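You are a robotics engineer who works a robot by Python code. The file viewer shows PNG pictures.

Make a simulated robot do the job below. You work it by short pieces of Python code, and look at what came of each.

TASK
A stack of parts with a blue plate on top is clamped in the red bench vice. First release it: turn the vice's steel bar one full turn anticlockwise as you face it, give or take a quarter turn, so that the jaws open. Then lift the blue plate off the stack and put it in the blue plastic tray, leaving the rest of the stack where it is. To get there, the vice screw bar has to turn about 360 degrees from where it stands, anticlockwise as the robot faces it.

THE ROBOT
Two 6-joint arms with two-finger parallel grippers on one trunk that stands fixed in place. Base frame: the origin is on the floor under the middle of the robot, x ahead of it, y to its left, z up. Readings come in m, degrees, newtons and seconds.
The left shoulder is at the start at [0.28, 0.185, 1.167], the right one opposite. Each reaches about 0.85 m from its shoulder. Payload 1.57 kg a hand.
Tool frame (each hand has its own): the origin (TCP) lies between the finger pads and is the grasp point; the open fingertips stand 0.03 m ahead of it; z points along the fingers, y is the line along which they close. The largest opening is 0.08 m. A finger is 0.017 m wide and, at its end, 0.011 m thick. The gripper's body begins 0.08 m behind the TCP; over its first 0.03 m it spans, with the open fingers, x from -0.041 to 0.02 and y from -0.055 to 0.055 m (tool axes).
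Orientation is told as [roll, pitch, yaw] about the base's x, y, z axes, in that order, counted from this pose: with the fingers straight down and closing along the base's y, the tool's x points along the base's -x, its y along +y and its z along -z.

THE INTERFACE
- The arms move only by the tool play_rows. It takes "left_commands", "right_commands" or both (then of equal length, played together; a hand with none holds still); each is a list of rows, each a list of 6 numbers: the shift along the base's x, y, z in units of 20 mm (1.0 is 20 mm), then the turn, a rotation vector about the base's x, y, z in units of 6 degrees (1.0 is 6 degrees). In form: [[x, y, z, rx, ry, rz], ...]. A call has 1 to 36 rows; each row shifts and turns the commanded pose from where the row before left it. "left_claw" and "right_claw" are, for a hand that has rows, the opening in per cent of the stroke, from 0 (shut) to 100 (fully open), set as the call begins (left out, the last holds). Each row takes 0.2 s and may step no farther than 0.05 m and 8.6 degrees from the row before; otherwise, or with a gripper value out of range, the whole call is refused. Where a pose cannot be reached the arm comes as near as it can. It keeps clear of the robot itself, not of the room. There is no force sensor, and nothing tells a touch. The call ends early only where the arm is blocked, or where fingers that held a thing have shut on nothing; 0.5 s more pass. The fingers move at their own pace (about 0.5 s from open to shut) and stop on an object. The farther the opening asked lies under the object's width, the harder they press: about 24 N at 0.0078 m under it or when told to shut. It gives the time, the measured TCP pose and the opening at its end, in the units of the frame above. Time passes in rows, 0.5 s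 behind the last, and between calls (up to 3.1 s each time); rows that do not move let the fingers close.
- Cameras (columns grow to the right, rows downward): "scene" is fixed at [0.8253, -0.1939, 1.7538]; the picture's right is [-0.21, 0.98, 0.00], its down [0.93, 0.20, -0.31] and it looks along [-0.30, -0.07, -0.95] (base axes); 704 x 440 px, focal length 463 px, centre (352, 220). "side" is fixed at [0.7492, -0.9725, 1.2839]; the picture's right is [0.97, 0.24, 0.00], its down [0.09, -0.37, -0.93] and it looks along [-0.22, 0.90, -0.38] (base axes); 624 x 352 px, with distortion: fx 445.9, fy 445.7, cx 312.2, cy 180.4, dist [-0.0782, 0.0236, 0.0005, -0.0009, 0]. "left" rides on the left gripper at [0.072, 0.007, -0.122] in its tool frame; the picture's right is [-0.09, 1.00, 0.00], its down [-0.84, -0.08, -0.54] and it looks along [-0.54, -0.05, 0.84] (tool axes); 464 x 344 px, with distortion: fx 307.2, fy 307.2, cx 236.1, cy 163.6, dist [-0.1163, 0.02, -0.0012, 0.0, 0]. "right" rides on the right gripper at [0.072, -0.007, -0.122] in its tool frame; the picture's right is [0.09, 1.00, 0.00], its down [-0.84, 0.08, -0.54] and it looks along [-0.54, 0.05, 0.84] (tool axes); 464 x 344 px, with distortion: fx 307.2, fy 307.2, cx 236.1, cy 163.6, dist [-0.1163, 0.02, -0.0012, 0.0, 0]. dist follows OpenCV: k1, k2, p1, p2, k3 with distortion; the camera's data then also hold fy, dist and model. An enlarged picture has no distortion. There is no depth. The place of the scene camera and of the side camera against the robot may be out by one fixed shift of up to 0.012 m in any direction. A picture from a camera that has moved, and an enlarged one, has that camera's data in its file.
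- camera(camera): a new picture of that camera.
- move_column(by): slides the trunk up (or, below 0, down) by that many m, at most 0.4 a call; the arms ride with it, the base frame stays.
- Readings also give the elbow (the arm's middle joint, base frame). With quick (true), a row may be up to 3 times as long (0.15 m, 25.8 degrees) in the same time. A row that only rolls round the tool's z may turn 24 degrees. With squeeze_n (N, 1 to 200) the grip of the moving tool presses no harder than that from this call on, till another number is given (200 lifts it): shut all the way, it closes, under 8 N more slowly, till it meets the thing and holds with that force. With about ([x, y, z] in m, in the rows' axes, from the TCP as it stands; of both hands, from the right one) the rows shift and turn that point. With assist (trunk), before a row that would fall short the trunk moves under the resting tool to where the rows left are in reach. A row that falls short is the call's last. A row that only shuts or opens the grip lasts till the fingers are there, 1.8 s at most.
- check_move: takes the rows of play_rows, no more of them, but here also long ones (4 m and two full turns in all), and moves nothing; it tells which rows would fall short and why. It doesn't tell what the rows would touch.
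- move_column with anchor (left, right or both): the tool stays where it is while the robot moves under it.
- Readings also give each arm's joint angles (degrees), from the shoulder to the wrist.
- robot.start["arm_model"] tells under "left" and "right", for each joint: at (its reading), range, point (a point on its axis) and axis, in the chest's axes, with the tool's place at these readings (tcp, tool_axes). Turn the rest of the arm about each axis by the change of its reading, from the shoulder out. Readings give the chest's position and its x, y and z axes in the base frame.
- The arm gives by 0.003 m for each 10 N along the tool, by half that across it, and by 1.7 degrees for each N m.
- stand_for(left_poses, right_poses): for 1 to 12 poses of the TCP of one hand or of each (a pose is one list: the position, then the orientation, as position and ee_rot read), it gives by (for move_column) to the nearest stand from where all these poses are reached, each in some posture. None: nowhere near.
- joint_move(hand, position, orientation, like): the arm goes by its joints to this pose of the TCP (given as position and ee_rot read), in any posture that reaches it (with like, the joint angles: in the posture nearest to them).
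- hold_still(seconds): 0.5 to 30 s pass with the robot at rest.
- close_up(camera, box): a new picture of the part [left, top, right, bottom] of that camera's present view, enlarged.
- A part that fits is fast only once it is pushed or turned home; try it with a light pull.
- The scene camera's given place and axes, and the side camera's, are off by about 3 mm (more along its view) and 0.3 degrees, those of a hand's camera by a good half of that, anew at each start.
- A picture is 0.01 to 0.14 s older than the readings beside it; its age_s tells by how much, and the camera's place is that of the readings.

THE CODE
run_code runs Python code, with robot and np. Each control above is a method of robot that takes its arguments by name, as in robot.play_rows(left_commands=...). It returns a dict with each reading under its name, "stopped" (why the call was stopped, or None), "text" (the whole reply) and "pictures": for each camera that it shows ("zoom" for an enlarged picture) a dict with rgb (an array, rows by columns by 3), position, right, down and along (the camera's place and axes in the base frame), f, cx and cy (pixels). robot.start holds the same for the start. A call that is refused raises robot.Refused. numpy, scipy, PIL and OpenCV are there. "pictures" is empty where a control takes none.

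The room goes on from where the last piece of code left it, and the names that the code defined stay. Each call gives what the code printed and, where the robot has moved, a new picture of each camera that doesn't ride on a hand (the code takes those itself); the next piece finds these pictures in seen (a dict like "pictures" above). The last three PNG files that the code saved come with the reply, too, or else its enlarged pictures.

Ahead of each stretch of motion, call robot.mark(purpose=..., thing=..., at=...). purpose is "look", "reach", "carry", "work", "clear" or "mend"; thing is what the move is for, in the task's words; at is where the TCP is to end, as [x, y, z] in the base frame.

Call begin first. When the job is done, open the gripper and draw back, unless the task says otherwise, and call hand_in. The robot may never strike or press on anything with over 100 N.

Request:
begin()

```text
The code runs in /workdir/runs/start0.
time: 0.0
left_position: [0.5809, -0.0451, 1.0807]
left_ee_rot: [0.0, 0.0, 0.0]
left_grip_width: 0.0801
left_joint angles: [-37.3, 17.9, 0.0, 112.9, 0.0, 49.2, 37.3]
left_elbow: [0.3873, 0.1053, 1.4686]
right_position: [0.3882, -0.4691, 1.1499]
right_ee_rot: [0.0, 0.0, 0.0]
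right_grip_width: 0.08
right_joint angles: [69.2, 0.2, 0.0, 121.0, 0.0, 58.8, -69.2]
right_elbow: [0.29, -0.2186, 1.4958]
trunk travel left (down, up): [-0.762, 0.228]
chest position: [0.2804, -0.0002, 1.1666]
chest axes: [[1.0, 0.0004, -0.0001], [-0.0004, 1.0, 0.0001], [0.0001, -0.0001, 1.0]]
at 0 s; pictures: scene, side
```

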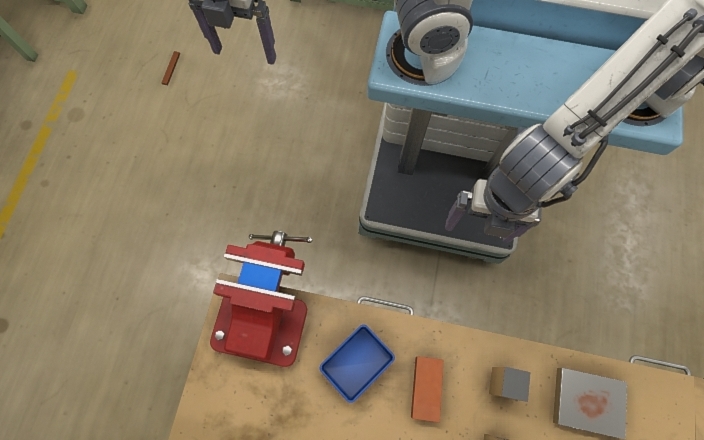

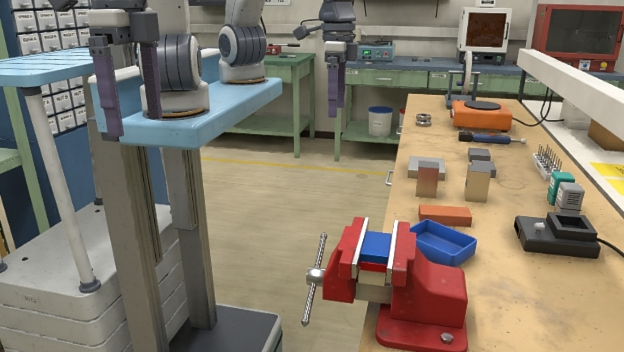

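```python
from PIL import Image
import json
print(robot.start.keys())
print(robot.start['arm_model'])
for k,v in robot.start['pictures'].items(): print(k,{a:b for a,b in v.items() if a!='rgb'})
z1=robot.close_up(camera='scene',box=[200,215,340,325])
z2=robot.close_up(camera='side',box=[285,205,445,335])
z3=robot.close_up(camera='scene',box=[300,305,420,415])
for z in (z1,z2,z3): print({a:b for a,b in z['pictures']['zoom'].items() if a!='rgb'}, z['pictures']['zoom']['rgb'].shape)
```

```text
dict_keys(['stopped', 'text', 'time', 'left_position', 'left_ee_rot', 'left_grip_width', 'left_joint angles', 'left_elbow', 'right_position', 'right_ee_rot', 'right_grip_width', 'right_joint angles', 'right_elbow', 'trunk travel left (down, up)', 'chest position', 'chest axes', 'pictures', 'arm_model'])
{'left': {'at': [-37.32, 17.86, 0.0, 112.9, 0.03, 49.25, 37.32], 'range': [[-112.0, 112.0], [-18.0, 155.0], [0.0, 0.0], [2.0, 147.0], [-164.0, 164.0], [-115.0, 115.0], [-172.0, 172.0]], 'point': [[-0.0001, 0.1851, -0.0999], [-0.0001, 0.1851, 0.0001], [0.0239, 0.1667, 0.0939], [0.1069, 0.1035, 0.302], [0.1815, 0.0466, 0.268], [0.3008, -0.0444, 0.1387], [0.3008, -0.0444, 0.0687]], 'axis': [[-0.0001, 0.0001, 1.0], [0.6063, 0.7952, 0.0], [0.0, 0.0, 0.0], [0.6063, 0.7952, 0.0], [-0.6024, 0.4593, 0.6528], [0.6061, 0.7954, -0.0004], [0.0003, 0.0003, 1.0]], 'slides': [False, False, False, False, False, False, False], 'tcp': [0.3008, -0.0444, -0.0863], 'tool_axes': [[-1.0, -0.0002, 0.0003], [-0.0002, 1.0, -0.0003], [-0.0003, -0.0003, -1.0]]}, 'right': {'at': [69.24, 0.18, 0.0, 121.01, -0.02, 58.8, -69.24], 'range': [[-112.0, 112.0], [-18.0, 155.0], [0.0, 0.0], [2.0, 147.0], [-164.0, 164.0], [-115.0, 115.0], [-172.0, 172.0]], 'point': [[-0.0001, -0.1849, -0.0999], [-0.0001, -0.1849, 0.0001], [0.0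, -0.1852, 0.0987], [0.0128, -0.2191, 0.3286], [0.0476, -0.3109, 0.3107], [0.1077, -0.4694, 0.2081], [0.1077, -0.4694, 0.1381]], 'axis': [[0.0001, -0.0001, -1.0], [0.9351, 0.3545, 0.0], [0.0, 0.0, 0.0], [0.9351, 0.3545, 0.0], [0.3033, -0.7999, -0.5179], [0.935, 0.3547, -0.0003], [-0.0002, -0.0002, -1.0]], 'slides': [False, False, False, False, False, False, False], 'tcp': [0.1077, -0.4694, -0.0169], 'tool_axes': [[-1.0, -0.0003, 0.0002], [-0.0003, 1.0, -0.0002], [-0.0002, -0.0002, -1.0]]}}
scene {'position': array([ 0.8253, -0.1939,  1.7538]), 'right': array([-0.2127,  0.9771,  0.    ]), 'down': array([ 0.9289,  0.2022, -0.3101]), 'along': array([-0.303 , -0.066 , -0.9507]), 'f': 462.7, 'cx': 352.0, 'cy': 220.0, 'age_s': 0.091}
right {'position': array([ 0.3153, -0.4736,  1.2702]), 'right': array([-0.0916,  0.9958,  0.0019]), 'down': array([0.8379, 0.076 , 0.5406]), 'along': array([ 0.5383,  0.0511, -0.8413]), 'f': 307.2, 'cx': 236.1, 'cy': 163.6, 'fy': 307.2, 'dist': array([-0.1163,  0.02  , -0.0012,  0.    ,  0.    ]), 'model': 'radial', 'age_s': 0.018}
left {'position': array([ 0.5077, -0.038 ,  1.2027]), 'right': array([ 0.0918,  0.9958, -0.0011]), 'down': array([ 0.8366, -0.0765,  0.5426]), 'along': array([ 0.5402, -0.0507, -0.84  ]), 'f': 307.2, 'cx': 236.1, 'cy': 163.6, 'fy': 307.2, 'dist': array([-0.1163,  0.02  , -0.0012,  0.    ,  0.    ]), 'model': 'radial', 'age_s': 0.04}
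side {'position': array([ 0.7492, -0.9725,  1.2839]), 'right': array([0.9712, 0.2383, 0.    ]), 'down': array([ 0.0906, -0.3691, -0.925 ]), 'along': array([-0.2204,  0.8983, -0.38  ]), 'f': 445.9, 'cx': 312.2, 'cy': 180.4, 'fy': 445.7, 'dist': array([-0.0782,  0.0236,  0.0005, -0.0009,  0.    ]), 'model': 'radial', 'age_s': 0.08}
{'position': array([ 0.8253, -0.1939,  1.7538]), 'right': array([-0.2127,  0.9771,  0.    ]), 'down': array([ 0.9289,  0.2022, -0.3101]), 'along': array([-0.303 , -0.066 , -0.9507]), 'f': 1850.8, 'cx': 680.0, 'cy': 20.0, 'age_s': 0.091} (440, 704, 3)
{'position': array([ 0.7492, -0.9725,  1.2839]), 'right': array([0.9712, 0.2383, 0.    ]), 'down': array([ 0.0906, -0.3691, -0.925 ]), 'along': array([-0.2204,  0.8983, -0.38  ]), 'f': 1178.7, 'cx': 169.5, 'cy': -65.1, 'age_s': 0.08} (350, 624, 3)
{'position': array([ 0.8253, -0.1939,  1.7538]), 'right': array([-0.2127,  0.9771,  0.    ]), 'down': array([ 0.9289,  0.2022, -0.3101]), 'along': array([-0.303 , -0.066 , -0.9507]), 'f': 1850.8, 'cx': 320.0, 'cy': -340.0, 'age_s': 0.091} (440, 704, 3)
at 0 s; pictures: 002_zoom.png, 003_zoom.png, 004_zoom.png
```

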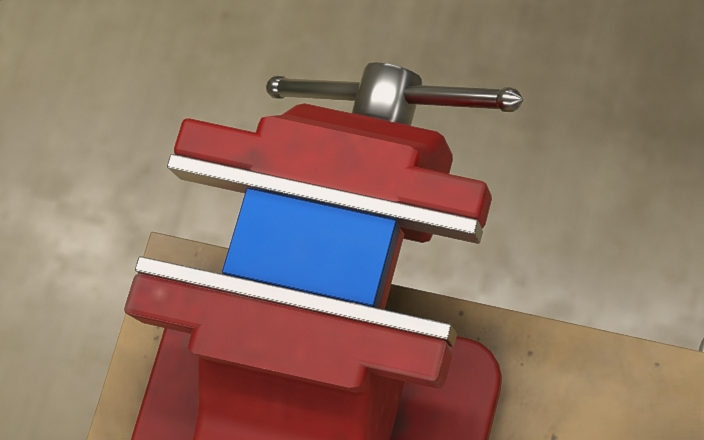

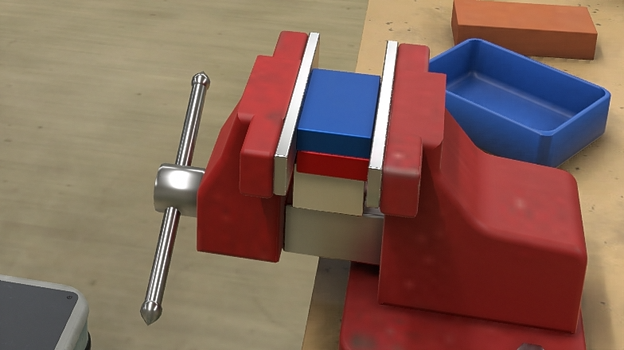

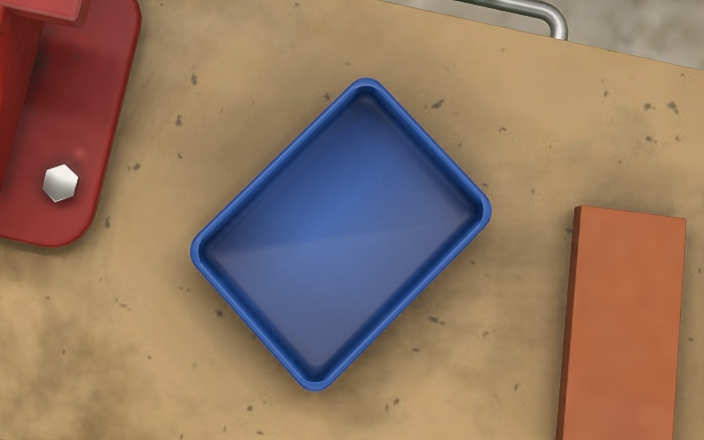

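```python
Z1,Z2,Z3=[z['pictures']['zoom'] for z in (z1,z2,z3)]
import cv2
def ray(P,u,v):
    if 'dist' in P and P['dist'] is not None:
        K=np.array([[P['f'],0,P['cx']],[0,P.get('fy',P['f']),P['cy']],[0,0,1]])
        x,y=cv2.undistortPoints(np.array([[[u,v]]],float),K,np.array(P['dist']))[0,0]
    else: x,y=(u-P['cx'])/P['f'],(v-P['cy'])/P['f']
    d=np.array(P['along'])+x*np.array(P['right'])+y*np.array(P['down'])
    return np.array(P['position']),d/np.linalg.norm(d)
def tri(*obs):
    A=np.zeros((3,3));b=np.zeros(3);rs=[ray(*o) for o in obs]
    for o,d in rs:
        M=np.eye(3)-np.outer(d,d);A+=M;b+=M@o
    p=np.linalg.solve(A,b)
    return p,[np.linalg.norm(np.cross(p-o,d)) for o,d in rs]
def onplane(P,u,v,ax,val):
    o,d=ray(P,u,v);return o+d*(val-o[ax])/d[ax]
def proj(P,p):
    q=np.array(p)-P['position'];x,y,z=q@P['right'],q@P['down'],q@P['along']
    x/=z;y/=z
    if 'dist' in P:
        k1,k2,p1,p2,k3=P['dist'];r2=x*x+y*y;s=1+k1*r2+k2*r2*r2
        x,y=x*s+2*p1*x*y+p2*(r2+2*x*x),y*s+p1*(r2+2*y*y)+2*p2*x*y
    return np.array([P['cx']+P['f']*x,P['cy']+P.get('fy',P['f'])*y])
np.set_printoptions(precision=4,suppress=True)
pts={'ballA(-y)':((275,87),(150.5,313)),'ballB(+y)':((510,99),(200.5,80)),
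'plate near -y':((246,189),(297,129)),'plate far -y':((223,273),(372,136)),'plate near+y':((396,221),(312,69)),'plate far +y':((375,305),(380,76)),
'fixjaw -y':((137,263),(375,167)),'movjaw -y':((169,162),(281,156)),'fixjaw +y':((451,332),(392,42)),'movjaw +y':((477,228),(314,33))}
for k,(a,b) in pts.items(): print(k,*tri((Z1,*a),(Z2,*b)))
for k,(a,b) in {'tray far':((366,80),(474,40)),'tray c2':((489,210),(608,93)),'tray c3':((316,389),(549,134))}.items(): print(k,*tri((Z3,*a),(Z2,*b)))
za=robot.close_up(camera='scene',box=[235,215,325,270])['pictures']['zoom']
zb=robot.close_up(camera='side',box=[290,225,360,330])['pictures']['zoom']
zc=robot.close_up(camera='side',box=[335,220,415,295])['pictures']['zoom']
```

```text
ballA(-y) [ 0.6115 -0.4549  0.8325] [np.float64(0.0003645793426917283), np.float64(0.0003645793426918794)]
ballB(+y) [ 0.6111 -0.3227  0.9102] [np.float64(0.000827271526453784), np.float64(0.0008272715264537627)]
plate near -y [ 0.6857 -0.4226  0.9447] [np.float64(0.0004913773076676997), np.float64(0.0004913773076675272)]
plate far -y [ 0.725  -0.4214  0.9457] [np.float64(0.00022034422122054734), np.float64(0.00022034422122066261)]
plate near+y [ 0.6851 -0.3534  0.9444] [np.float64(0.0007812439753895981), np.float64(0.0007812439753897879)]
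plate far +y [ 0.7242 -0.3526  0.9447] [np.float64(8.049697002758824e-05), np.float64(8.049697002744874e-05)]
fixjaw -y [ 0.7293 -0.4581  0.9505] [np.float64(0.00015710401685564606), np.float64(0.0001571040168556345)]
movjaw -y [ 0.6822 -0.4582  0.9496] [np.float64(0.0003388510663065556), np.float64(0.00033885106630665964)]
fixjaw +y [ 0.7287 -0.3165  0.9492] [np.float64(0.0002797080951792087), np.float64(0.0002797080951795166)]
movjaw +y [ 0.6814 -0.3167  0.9496] [np.float64(0.0008310438871919661), np.float64(0.0008310438871918496)]
tray far [ 0.7626 -0.1921  0.8972] [np.float64(0.019121784552963452), np.float64(0.01912178455296383)]
tray c2 [ 0.8349 -0.1309  0.8397] [np.float64(0.05115328388087671), np.float64(0.051153283880876456)]
tray c3 [ 0.8615 -0.1823  0.8198] [np.float64(0.019014294696596136), np.float64(0.019014294696595734)]
at 0 s; pictures: 005_zoom.png, 006_zoom.png, 007_zoom.png
```

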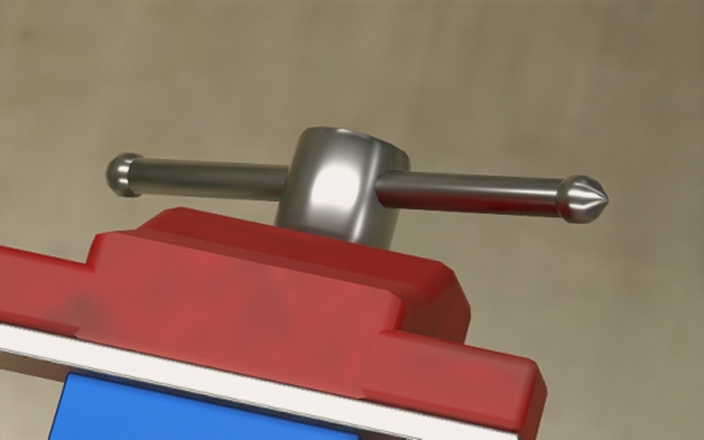

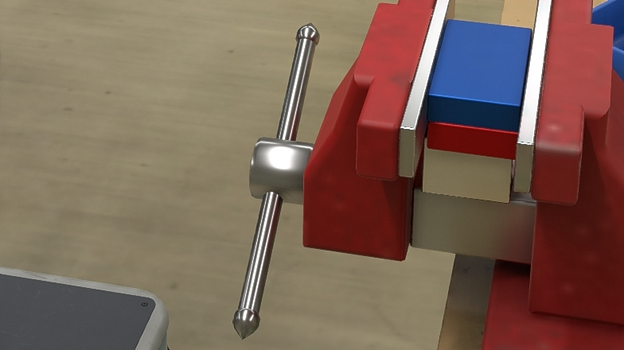

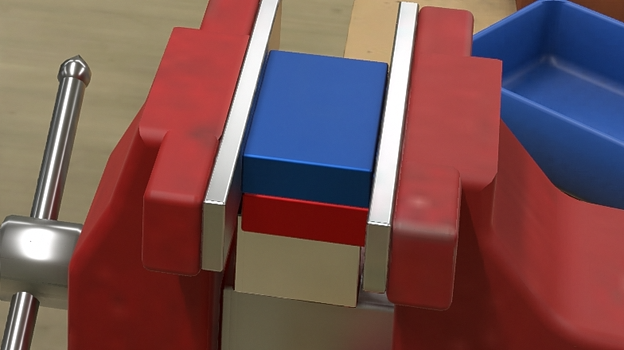

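```python
R0=robot.camera(camera='right')['pictures']['right']
L0=robot.camera(camera='left')['pictures']['left']
Image.fromarray(R0['rgb']).resize((928,688),Image.LANCZOS).save('r0.png')
Image.fromarray(L0['rgb']).resize((928,688),Image.LANCZOS).save('l0.png')
zg=robot.close_up(camera='side',box=[60,0,220,150])['pictures']['zoom']
Image.fromarray(zg['rgb']).save('zg.png')
```

```text
at 0 s; pictures: r0.png, l0.png, zg.png
```

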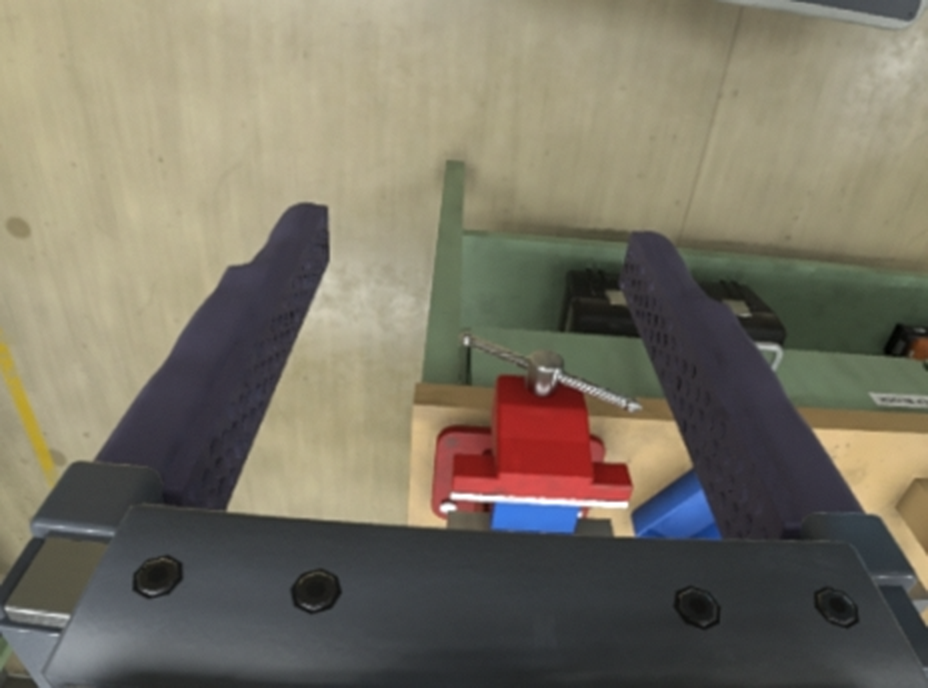

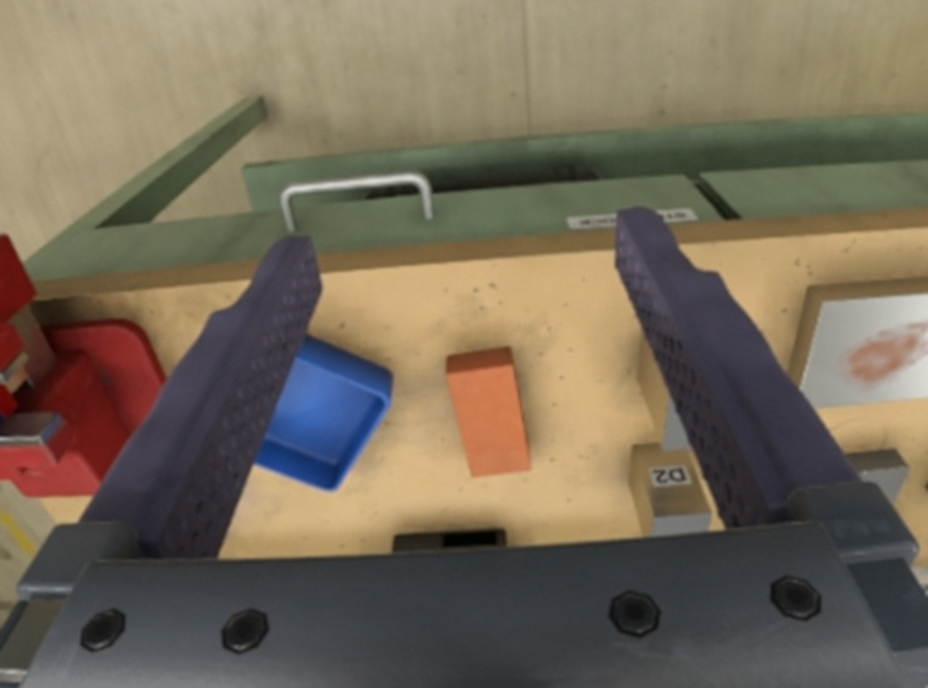

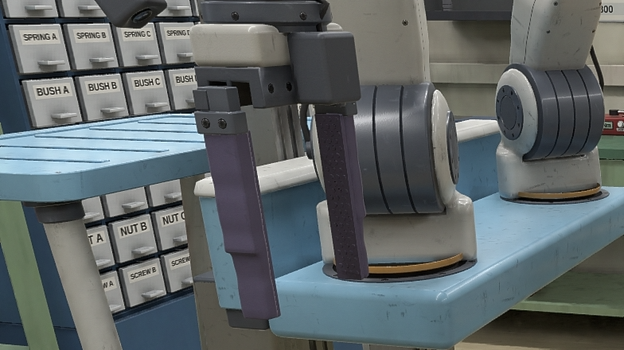

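```python
from PIL import ImageDraw
from scipy.spatial.transform import Rotation as Rot
D0=np.diag([-1.,1,-1])
def toolR(e): return Rot.from_euler('xyz',e,degrees=True).as_matrix()@D0
def eul(R): return Rot.from_matrix(R@D0).as_euler('xyz',degrees=True)
def overlay(P,pts,name,s=2,lines=[]):
    im=Image.fromarray(P['rgb']);im=im.resize((im.width*s,im.height*s),Image.LANCZOS);d=ImageDraw.Draw(im)
    for p in pts:
        u,v=proj(P,p)*s;d.ellipse([u-2,v-2,u+2,v+2],fill=(0,255,0))
    for a,b in lines:
        d.line([*(proj(P,a)*s),*(proj(P,b)*s)],fill=(255,255,0))
    im.save(name)
def tips(p,e,w=0.08):
    R=toolR(e);return [np.array(p)+R@np.array([x,sy*(w/2+t),0.03]) for x in(-.0085,.0085) for sy in(-1,1) for t in (0,0.011)]
S=robot.start
tr=tips(S['right_position'],S['right_ee_rot']);tl=tips(S['left_position'],S['left_ee_rot'])
g1=robot.close_up(camera='side',box=[80,85,184,145])['pictures']['zoom'];overlay(g1,tr,'g1.png')
g2=robot.close_up(camera='scene',box=[180,0,297,73])['pictures']['zoom'];overlay(g2,tr,'g2.png')
P3={k:tri((Z1,*a),(Z2,*b))[0] for k,(a,b) in pts.items()}
g3=robot.close_up(camera='right',box=[200,155,340,275])['pictures']['zoom'];overlay(g3,P3.values(),'g3.png')
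```

```text
at 0 s; pictures: g1.png, g2.png, g3.png
```

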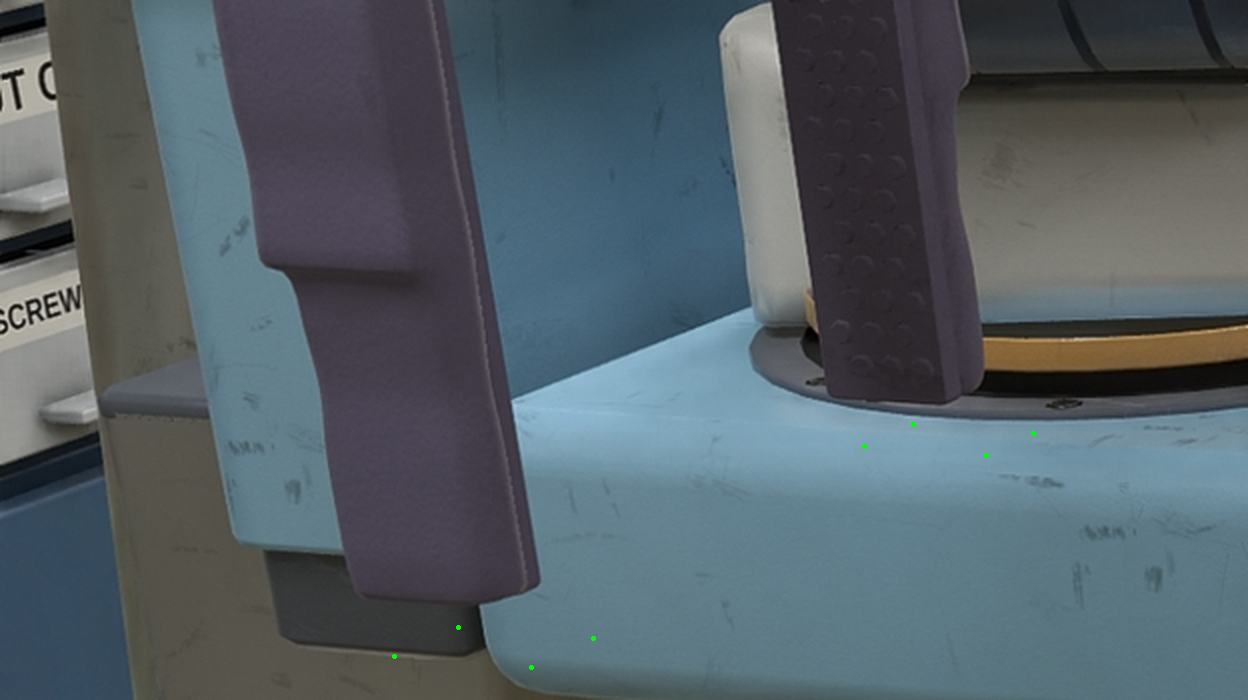

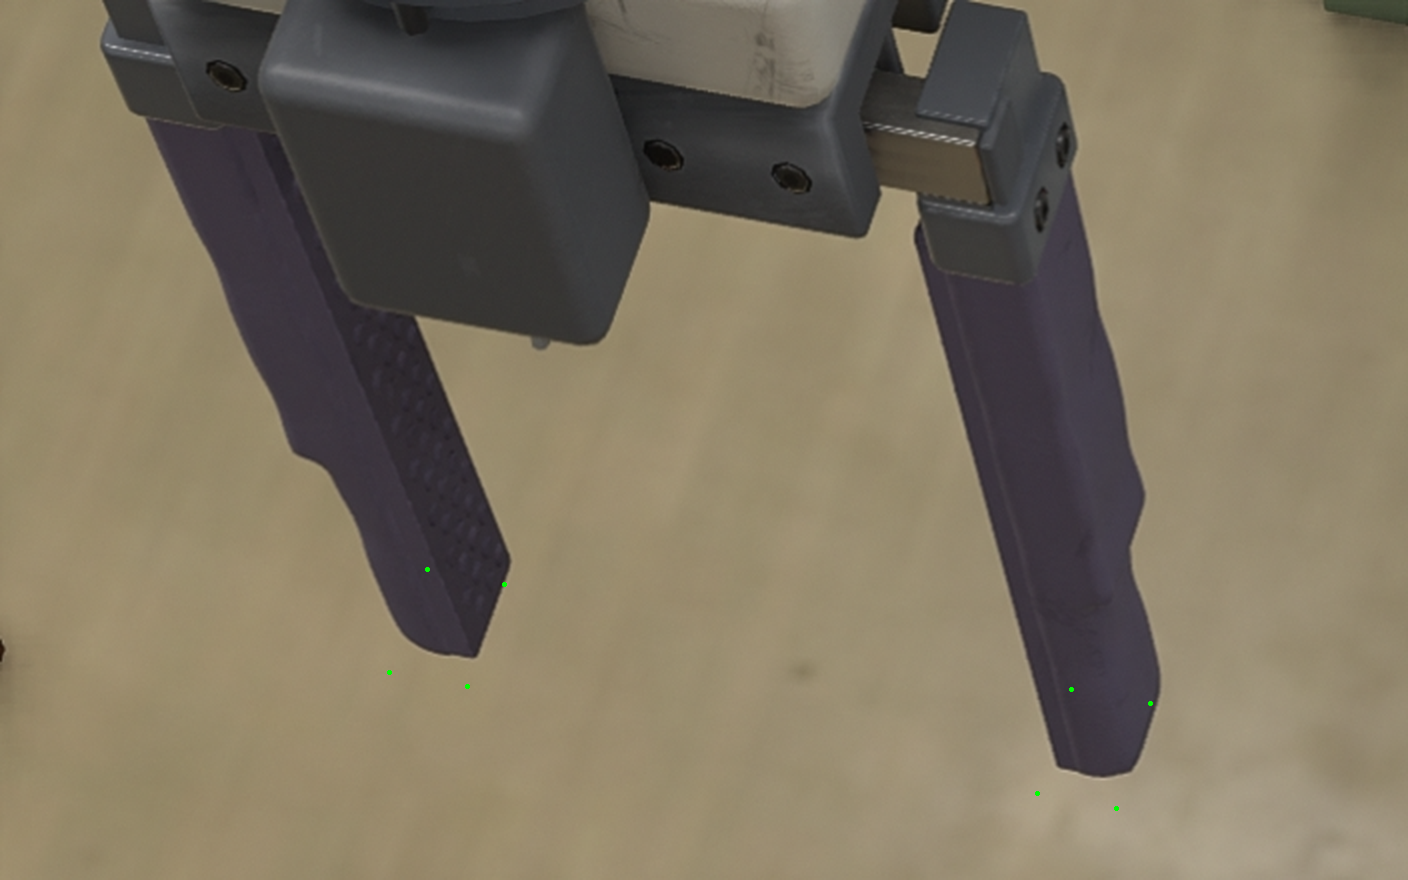

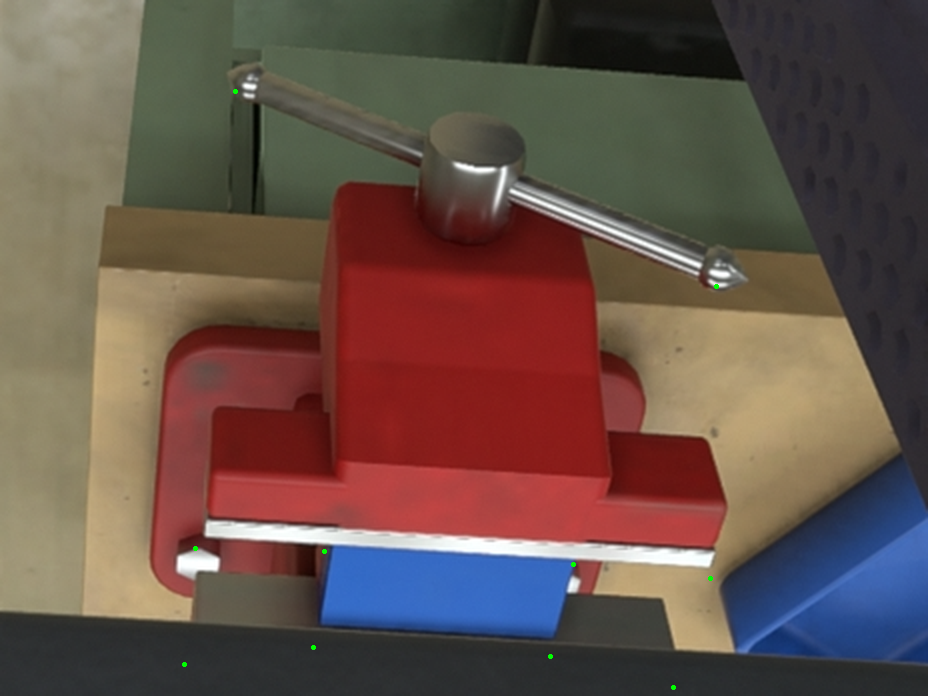

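```python
pr=np.array(S['right_position'])
for nm,a,b,t in [('-y finger +x',(541,585),(476,657),pr+[.0085,-.04,-.03]),('+y finger +x',(946,403),(1058,768),pr+[.0085,.04,-.03])]:
    p,e=tri((g1,a[0]/2,a[1]/2),(g2,b[0]/2,b[1]/2));print(nm,p,t-p,np.round(e,4))
# hand cam vs each
for k,uv in {'ballA(-y)':(247,82),'ballB(+y)':(722,270),'movjaw -y':(207,528),'movjaw +y':(713,558)}.items():
    o,d=ray(g3,uv[0]/2,uv[1]/2);p=P3[k];q=o+d*((p-o)@d);print(k,q-p,d)
# details on side zoom
print('hub front',onplane(zb,250,168,1,-0.388),'hub back',onplane(zb,306,175,1,-0.388))
print('body corner',onplane(zb,304,245,1,-0.425))
for nm,uv in {'blue top':(244,154),'blue bot':(243,193),'red bot':(242,231),'blue top2':(372,169),'blue bot2':(369,208),'red bot2':(366,246),'cream bot':(236,291)}.items(): print(nm,onplane(zc,*uv,1,-0.4225))
for k,(a,b) in {'tray -x':((366,80),(415,68)),'tray +y':((489,210),(474,40)),'tray +x':((316,389),(608,93)),'tray -y':((193,252),(549,134))}.items(): print(k,*tri((Z3,*a),(Z2,*b)))
g4=robot.close_up(camera='side',box=[285,70,389,130])['pictures']['zoom'];overlay(g4,tl,'g4.png')
g5=robot.close_up(camera='scene',box=[430,180,547,253])['pictures']['zoom'];overlay(g5,tl,'g5.png')
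```

```text
-y finger +x [ 0.3926 -0.5085  1.1244] [ 0.0041 -0.0006 -0.0045] [0.0021 0.0021]
+y finger +x [ 0.3928 -0.427   1.1245] [ 0.0039 -0.0021 -0.0046] [0.0023 0.0023]
ballA(-y) [-0.0026  0.0034 -0.0016] [ 0.5552  0.0417 -0.8307]
ballB(+y) [-0.0038  0.0011 -0.0026] [ 0.5962  0.3104 -0.7404]
movjaw -y [-0.0037  0.0026 -0.004 ] [ 0.745   0.0369 -0.666 ]
movjaw +y [-0.0037  0.0006 -0.0038] [ 0.7088  0.3081 -0.6346]
hub front [ 0.5961 -0.388   0.8695] hub back [ 0.6241 -0.388   0.8701]
body corner [ 0.6315 -0.425   0.8576]
blue top [ 0.6856 -0.4225  0.9454]
blue bot [ 0.6859 -0.4225  0.9313]
red bot [ 0.6862 -0.4225  0.9174]
blue top2 [ 0.725  -0.4225  0.9459]
blue bot2 [ 0.7249 -0.4225  0.9319]
red bot2 [ 0.7249 -0.4225  0.918 ]
cream bot [ 0.6852 -0.4225  0.8946]
tray -x [ 0.7415 -0.1903  0.8659] [np.float64(0.0009365954133786097), np.float64(0.00093659541337881)]
tray +y [ 0.7851 -0.1224  0.8597] [np.float64(0.0004814886686635936), np.float64(0.0004814886686638536)]
tray +x [ 0.878  -0.1843  0.8601] [np.float64(8.501869991361486e-05), np.float64(8.50186999134392e-05)]
tray -y [ 0.8334 -0.2521  0.8607] [np.float64(0.0007047890660831648), np.float64(0.0007047890660833396)]
at 0 s; pictures: g4.png, g5.png
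```

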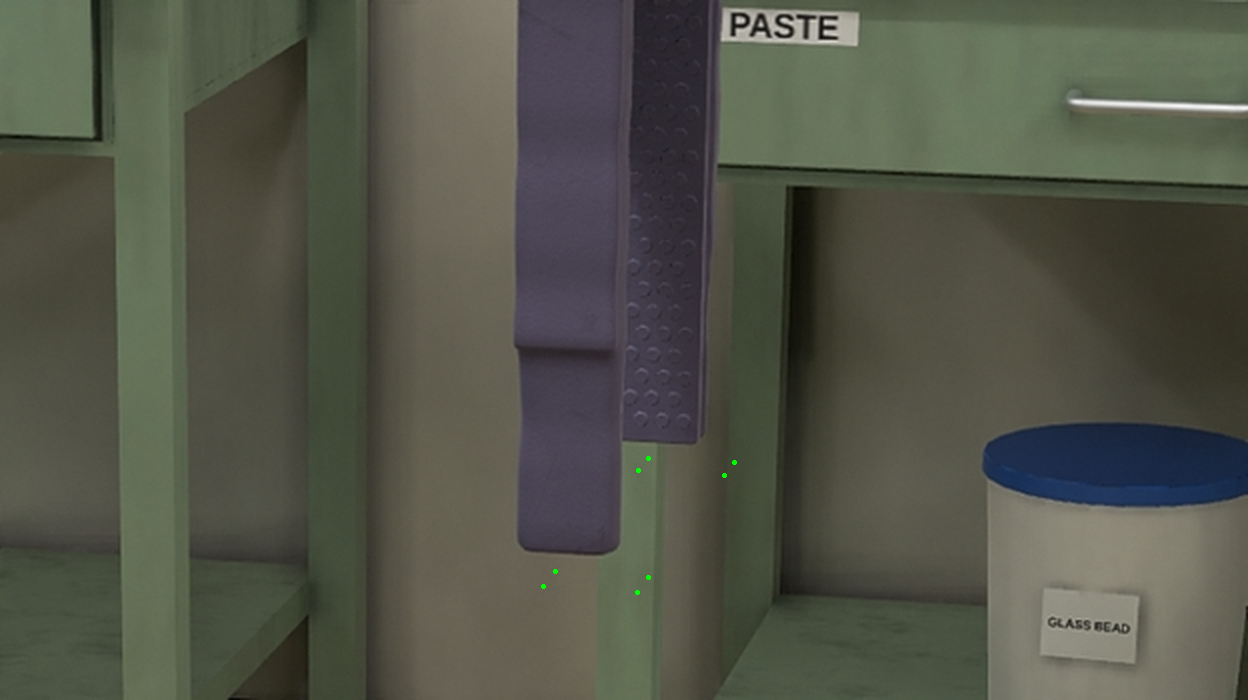

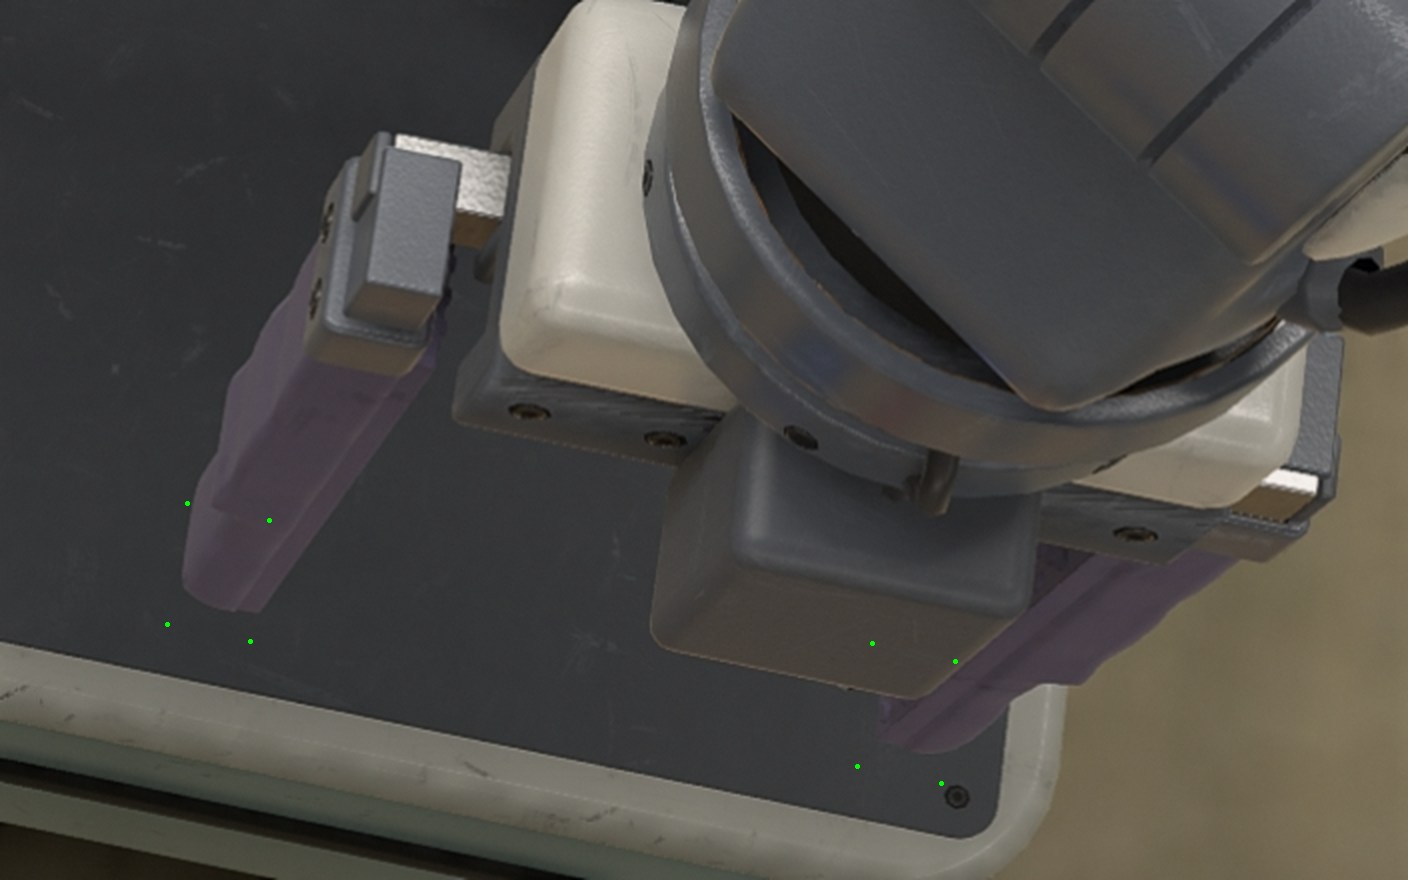

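```python
pl=np.array(S['left_position'])
for nm,a,b,t in [('-y finger +x',(621,545),(260,613),pl+[.0085,-.04,-.03]),('+y finger +x',(697,444),(879,740),pl+[.0085,.04,-.03])]:
    p,e=tri((g4,a[0]/2,a[1]/2),(g5,b[0]/2,b[1]/2));print(nm,p,t-p,np.round(e,4))
from scipy.optimize import least_squares
AM=S['arm_model']
def fk(h,q,cz=1.1666,full=False):
    m=AM[h];p=np.array(m['tcp']);R=np.array(m['tool_axes']).T;P=np.array(m['point'],float).copy()
    for i in range(6,-1,-1):
        a=np.array(m['axis'][i])
        if not a.any(): continue
        r=Rot.from_rotvec(a/np.linalg.norm(a)*np.radians(q[i]-m['at'][i])).as_matrix();c=np.array(m['point'][i])
        p=c+r@(p-c);R=r@R;P[i+1:]=c+(P[i+1:]-c)@r.T
    o=np.array([0.2804,-0.0002,cz])
    return (p+o,R,P+o) if full else (p+o,R)
idx=[0,1,3,4,5,6]
def ik(h,p,R,q0,cz=1.1666):
    def f(x):
        q=np.zeros(7);q[idx]=x;a,b=fk(h,q,cz);return np.r_[(a-p)*5,Rot.from_matrix(b@R.T).as_rotvec()]
    s=least_squares(f,np.array(q0,float)[idx],method='lm');q=np.zeros(7);q[idx]=s.x;return q,np.linalg.norm(s.fun)
SH=np.array([0.004,0.0,-0.006])
hub=np.array([0.6113,-0.388,0.871])+SH
def Rx(d): return Rot.from_euler('x',d,degrees=True).as_matrix()
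Rf=toolR([0,-90,0]);print(Rf)   # fingers ahead
# bar dir angle from +y toward +z = 30.4 ; tool x must be along the bar
for cz in (1.25,1.1666,1.1,1.0,0.9,0.8,0.7):
  for end in (0,180):
    ang=30.4+end
    p=hub+[-0.02,0,0]+0.05*np.array([0,np.cos(np.radians(ang)),np.sin(np.radians(ang))])
    R=Rx(30.4-90)@Rf
    q,e=ik('right',p,R,[65,80,0,110,80,80,0],cz);print(cz,end,np.round(q),round(e,4))
```

```text
-y finger +x [ 0.5857 -0.0854  1.0561] [ 0.0037  0.0003 -0.0054] [0.0014 0.0014]
+y finger +x [ 0.5853 -0.0043  1.056 ] [ 0.0041 -0.0008 -0.0053] [0.0017 0.0017]
[[-0.  0.  1.]
 [ 0.  1.  0.]
 [-1.  0. -0.]]
1.25 0 [ 61. 101.   0. 113. 115. 106.  90.] 0.0
1.25 180 [ 70. 105.   0.  91. 109.  95. 105.] 0.0
1.1666 0 [ 61.  88.   0. 129. 114. 107.  87.] 0.0
1.1666 180 [ 70.  91.   0. 109. 109.  97. 102.] 0.0
1.1 0 [ 61.  76.   0. 140. 114. 107.  88.] 0.0
1.1 180 [ 70.  79.   0. 121. 109.  97. 101.] 0.0
1.0 0 [ 61.  54.   0. 154. 117. 103.  96.] 0.0
1.0 180 [ 70.  61.   0. 135. 109.  95. 106.] 0.0
0.9 0 [ 61.  25.   0. 160. 119.  92. 117.] 0.0
0.9 180 [ 70.  39.   0. 143. 110.  91. 119.] 0.0
0.8 0 [ 61.  -4.   0. 155. 116.  77. 145.] 0.0
0.8 180 [ 70.  17.   0. 143. 109.  83. 139.] 0.0
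0.7 0 [ 61. -20.   0. 143. 107.  66. 173.] 0.0
0.7 180 [ 70.   0.   0. 137. 105.  76. 162.] 0.0
at 0 s; pictures: none, as the robot has not moved
```

```python
from scipy.spatial.transform import Slerp
def rows_from(p0,R0,poses):
    rows=[];p,R=np.array(p0),R0
    for a,B in poses:
        rows.append([*((np.array(a)-p)/0.02),*(np.degrees(Rot.from_matrix(B@R.T).as_rotvec())/6)]);p,R=np.array(a),B
    return [[float(x) for x in r] for r in rows]
def ease(n): t=np.arange(1,n+1)/n;return (1-np.cos(np.pi*t))/2
def bez(ctrl,s):
    c=np.array(ctrl,float)
    while len(c)>1: c=c[:-1]*(1-s)+c[1:]*s
    return c[0]
def path(ctrl,Ra,Rb,n,r0=0,r1=1):
    sl=Slerp([0,1],Rot.from_matrix([Ra,Rb]))
    return [(bez(ctrl,s),sl(np.clip((s-r0)/(r1-r0),0,1)).as_matrix()) for s in ease(n)]
def sim(poses,q,cz=1.1666,every=3):
    for i,(p,R) in enumerate(poses):
        q,e=ik('right',p,R,q,cz)
        if i%every==0 or i==len(poses)-1: print(i,p,np.round(q),round(e,4))
    return q
def circ(a,r=0.055): return np.array([0,r*np.cos(np.radians(a)),r*np.sin(np.radians(a))])
q0=S['right_joint angles']
for roll in (60,90):
    Rc=Rx(roll)@Rf
    pre=hub+[-0.06,0,0]+circ(56)
    ps=path([pr,[0.5,-0.45,1.05],pre],D0,Rc,24)
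    print('roll',roll,eul(Rc));q=sim(ps,q0,every=4)
    cs=[(hub+[-0.018,0,0]+circ(a),Rc) for a in np.linspace(56,56-360,13)]
    sim(cs,q,every=1)
    print(robot.check_move(right_commands=rows_from(pr,D0,ps+cs[:12]))['text'])
# body front
Rg=dict(g3);
def sh(P): Q=dict(P);Q['position']=np.array(P['position'])+SH;return Q
print('body low front -y',tri((g3,338/2,184/2),(sh(zb),304,245)))
print('ballA',tri((g3,247/2,82/2),(sh(zb),246,322),(sh(za),127,175)))
print('ballB',tri((g3,722/2,270/2),(sh(zb),308,35),(sh(za),581,199)))
```

```text
roll 60 [ 90. -30. -90.]
0 [ 0.3892 -0.4689  1.149 ] [ 69.   0.   0. 121.   0.  59. -69.] 0.0
4 [ 0.4107 -0.4644  1.1288] [ 72.   3.   0. 122.  11.  56. -74.] 0.0
8 [ 0.4518 -0.4503  1.0845] [ 77.  11.   0. 128.  37.  52. -89.] 0.0
12 [ 0.4965 -0.424   1.0243] [  81.   29.    0.  138.   74.   55. -120.] 0.0
16 [ 0.5315 -0.3907  0.9636] [  81.   57.    0.  141.   96.   75. -147.] 0.0
20 [ 0.551  -0.3642  0.9212] [  76.   79.    0.  136.  102.   94. -156.] 0.0
23 [ 0.5553 -0.3572  0.9106] [  74.   85.    0.  133.  103.  100. -157.] 0.0
0 [ 0.5973 -0.3572  0.9106] [  62.   83.    0.  131.  114.  105. -151.] 0.0
1 [ 0.5973 -0.3386  0.8891] [  59.   88.    0.  130.  115.  108. -154.] 0.0
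2 [ 0.5973 -0.3331  0.8612] [  58.   93.    0.  125.  116.  109. -154.] 0.0
3 [ 0.5973 -0.3424  0.8342] [  60.   97.    0.  119.  116.  107. -152.] 0.0
4 [ 0.5973 -0.3639  0.8156] [  63.   98.    0.  113.  114.  104. -148.] 0.0
5 [ 0.5973 -0.3918  0.8101] [  66.   98.    0.  108.  112.  100. -144.] 0.0
6 [ 0.5973 -0.4188  0.8194] [  68.   95.    0.  107.  110.   98. -140.] 0.0
7 [ 0.5973 -0.4374  0.8409] [  70.   91.    0.  108.  109.   96. -138.] 0.0
8 [ 0.5973 -0.4429  0.8688] [  70.   86.    0.  113.  109.   96. -137.] 0.0
9 [ 0.5973 -0.4336  0.8958] [  70.   81.    0.  119.  109.   97. -139.] 0.0
10 [ 0.5973 -0.4121  0.9144] [  68.   79.    0.  125.  110.   99. -142.] 0.0
11 [ 0.5973 -0.3842  0.9199] [  65.   79.    0.  130.  112.  102. -147.] 0.0
12 [ 0.5973 -0.3572  0.9106] [  62.   83.    0.  131.  114.  105. -151.] 0.0
every row is in reach
roll 90 [ 90.   0. -90.]
0 [ 0.3892 -0.4689  1.149 ] [ 69.   0.   0. 121.   0.  59. -69.] 0.0
4 [ 0.4107 -0.4644  1.1288] [ 72.   5.   0. 121.  11.  59. -71.] 0.0
8 [ 0.4518 -0.4503  1.0845] [ 77.  15.   0. 124.  34.  58. -77.] 0.0
12 [ 0.4965 -0.424   1.0243] [ 81.  32.   0. 133.  66.  59. -96.] 0.0
16 [ 0.5315 -0.3907  0.9636] [  81.   58.    0.  138.   91.   75. -118.] 0.0
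20 [ 0.551  -0.3642  0.9212] [  76.   79.    0.  135.  101.   94. -126.] 0.0
23 [ 0.5553 -0.3572  0.9106] [  74.   85.    0.  133.  103.  100. -127.] 0.0
0 [ 0.5973 -0.3572  0.9106] [  62.   83.    0.  131.  114.  105. -121.] 0.0
1 [ 0.5973 -0.3386  0.8891] [  59.   88.    0.  130.  115.  108. -124.] 0.0
2 [ 0.5973 -0.3331  0.8612] [  58.   93.    0.  125.  116.  109. -124.] 0.0
3 [ 0.5973 -0.3424  0.8342] [  60.   97.    0.  119.  116.  107. -122.] 0.0
4 [ 0.5973 -0.3639  0.8156] [  63.   98.    0.  113.  114.  104. -118.] 0.0
5 [ 0.5973 -0.3918  0.8101] [  66.   98.    0.  108.  112.  100. -114.] 0.0
6 [ 0.5973 -0.4188  0.8194] [  68.   95.    0.  107.  110.   98. -110.] 0.0
7 [ 0.5973 -0.4374  0.8409] [  70.   91.    0.  108.  109.   96. -108.] 0.0
8 [ 0.5973 -0.4429  0.8688] [  70.   86.    0.  113.  109.   96. -107.] 0.0
9 [ 0.5973 -0.4336  0.8958] [  70.   81.    0.  119.  109.   97. -109.] 0.0
10 [ 0.5973 -0.4121  0.9144] [  68.   79.    0.  125.  110.   99. -112.] 0.0
11 [ 0.5973 -0.3842  0.9199] [  65.   79.    0.  130.  112.  102. -117.] 0.0
12 [ 0.5973 -0.3572  0.9106] [  62.   83.    0.  131.  114.  105. -121.] 0.0
every row is in reach
body low front -y (array([ 0.6338, -0.4208,  0.8474]), [np.float64(0.0009893289430220858), np.float64(0.000989328943022224)])
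ballA (array([ 0.6145, -0.4526,  0.8249]), [np.float64(0.001851590785697602), np.float64(0.0005604386454796254), np.float64(0.0019672113001349854)])
ballB (array([ 0.6139, -0.321 ,  0.9019]), [np.float64(0.0026870217646606316), np.float64(0.0006486984432734387), np.float64(0.0028789598154906853)])
at 0 s; pictures: scene, side
```

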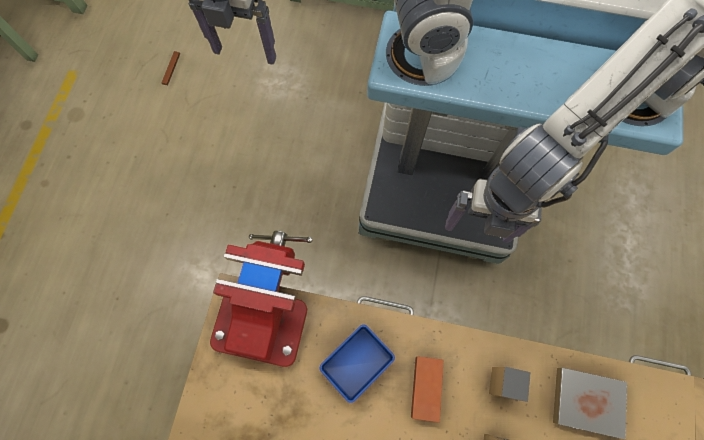

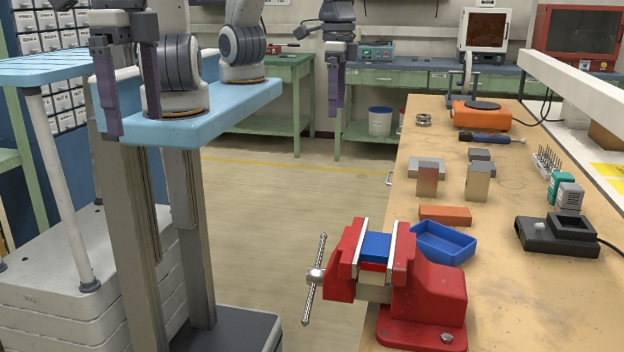

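```python
hub=np.array([0.6145,-0.387,0.864])
Rc=Rx(60)@Rf
pre=hub+[-0.05,0,0]+circ(58)
ps=path([pr,[0.47,-0.45,1.07],[0.50,-0.38,0.925],pre],D0,Rc,20)
rows=rows_from(pr,D0,ps)
print(np.linalg.norm(np.array(rows)[:,3:],axis=1).max()*6,np.linalg.norm(np.array(rows)[:,:3],axis=1).max()*.02)
sim(ps,q0,every=2)
c=robot.check_move(right_commands=rows)['text'];print(c)
if c.startswith('every row'):
    robot.mark(purpose='reach',thing="vice's steel bar",at=[float(x) for x in pre])
    r=robot.play_rows(right_commands=rows,right_claw=0);print(r['text'])
    H1=robot.close_up(camera='right',box=[0,0,464,344])['pictures']['zoom']
    overlay(H1,[hub,hub+circ(30.4,.0765),hub+circ(210.4,.0765),hub+[-.015,0,0]],'h1.png')
    s1=robot.close_up(camera='side',box=[240,205,420,335])['pictures']['zoom'];overlay(s1,[],'s1.png')
```

```text
8.1719418637701 0.028179370224634594
0 [ 0.3897 -0.4687  1.1484] [ 69.   0.   0. 121.   1.  59. -69.] 0.0
2 [ 0.4011 -0.4655  1.1363] [ 70.   2.   0. 122.   6.  57. -71.] 0.0
4 [ 0.4211 -0.4577  1.1112] [ 73.   5.   0. 125.  17.  53. -76.] 0.0
6 [ 0.4454 -0.4441  1.0739] [ 76.  11.   0. 130.  35.  48. -88.] 0.0
8 [ 0.4705 -0.4252  1.0287] [  79.   21.    0.  137.   59.   47. -109.] 0.0
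10 [ 0.4948 -0.404   0.9838] [  81.   37.    0.  141.   82.   54. -133.] 0.0
12 [ 0.5176 -0.3847  0.9476] [  82.   55.    0.  142.   95.   67. -149.] 0.0
14 [ 0.5381 -0.3704  0.9247] [  79.   70.    0.  139.  100.   81. -155.] 0.0
16 [ 0.5542 -0.3619  0.9141] [  75.   80.    0.  135.  103.   93. -156.] 0.0
18 [ 0.5633 -0.3583  0.9109] [  72.   84.    0.  133.  105.  100. -156.] 0.0
19 [ 0.5645 -0.3579  0.9106] [  71.   84.    0.  133.  105.  101. -156.] 0.0
every row is in reach
time: 4.5
left_position: [0.5809, -0.0452, 1.0805]
left_ee_rot: [0.0, 0.0, 0.0]
left_grip_width: 0.0801
left_joint angles: [-37.3, 17.9, 0.0, 112.9, 0.0, 49.2, 37.3]
left_elbow: [0.3848, 0.1016, 1.4725]
right_position: [0.5651, -0.3588, 0.9128]
right_ee_rot: [90.0, -30.2, -89.9]
right_grip_width: 0.0002
right_joint angles: [71.1, 84.0, 0.0, 132.9, 105.2, 101.1, -155.4]
right_elbow: [0.3851, -0.4989, 1.1676]
right joints allow a turn about the tool's z of: [320.0, -10.0]
trunk travel left (down, up): [-0.762, 0.228]
chest position: [0.2803, -0.0003, 1.1666]
chest axes: [[1.0, 0.0, 0.0], [0.0, 1.0, 0.0001], [0.0, -0.0001, 1.0]]
at 4 s; pictures: scene, side, h1.png, s1.png
```

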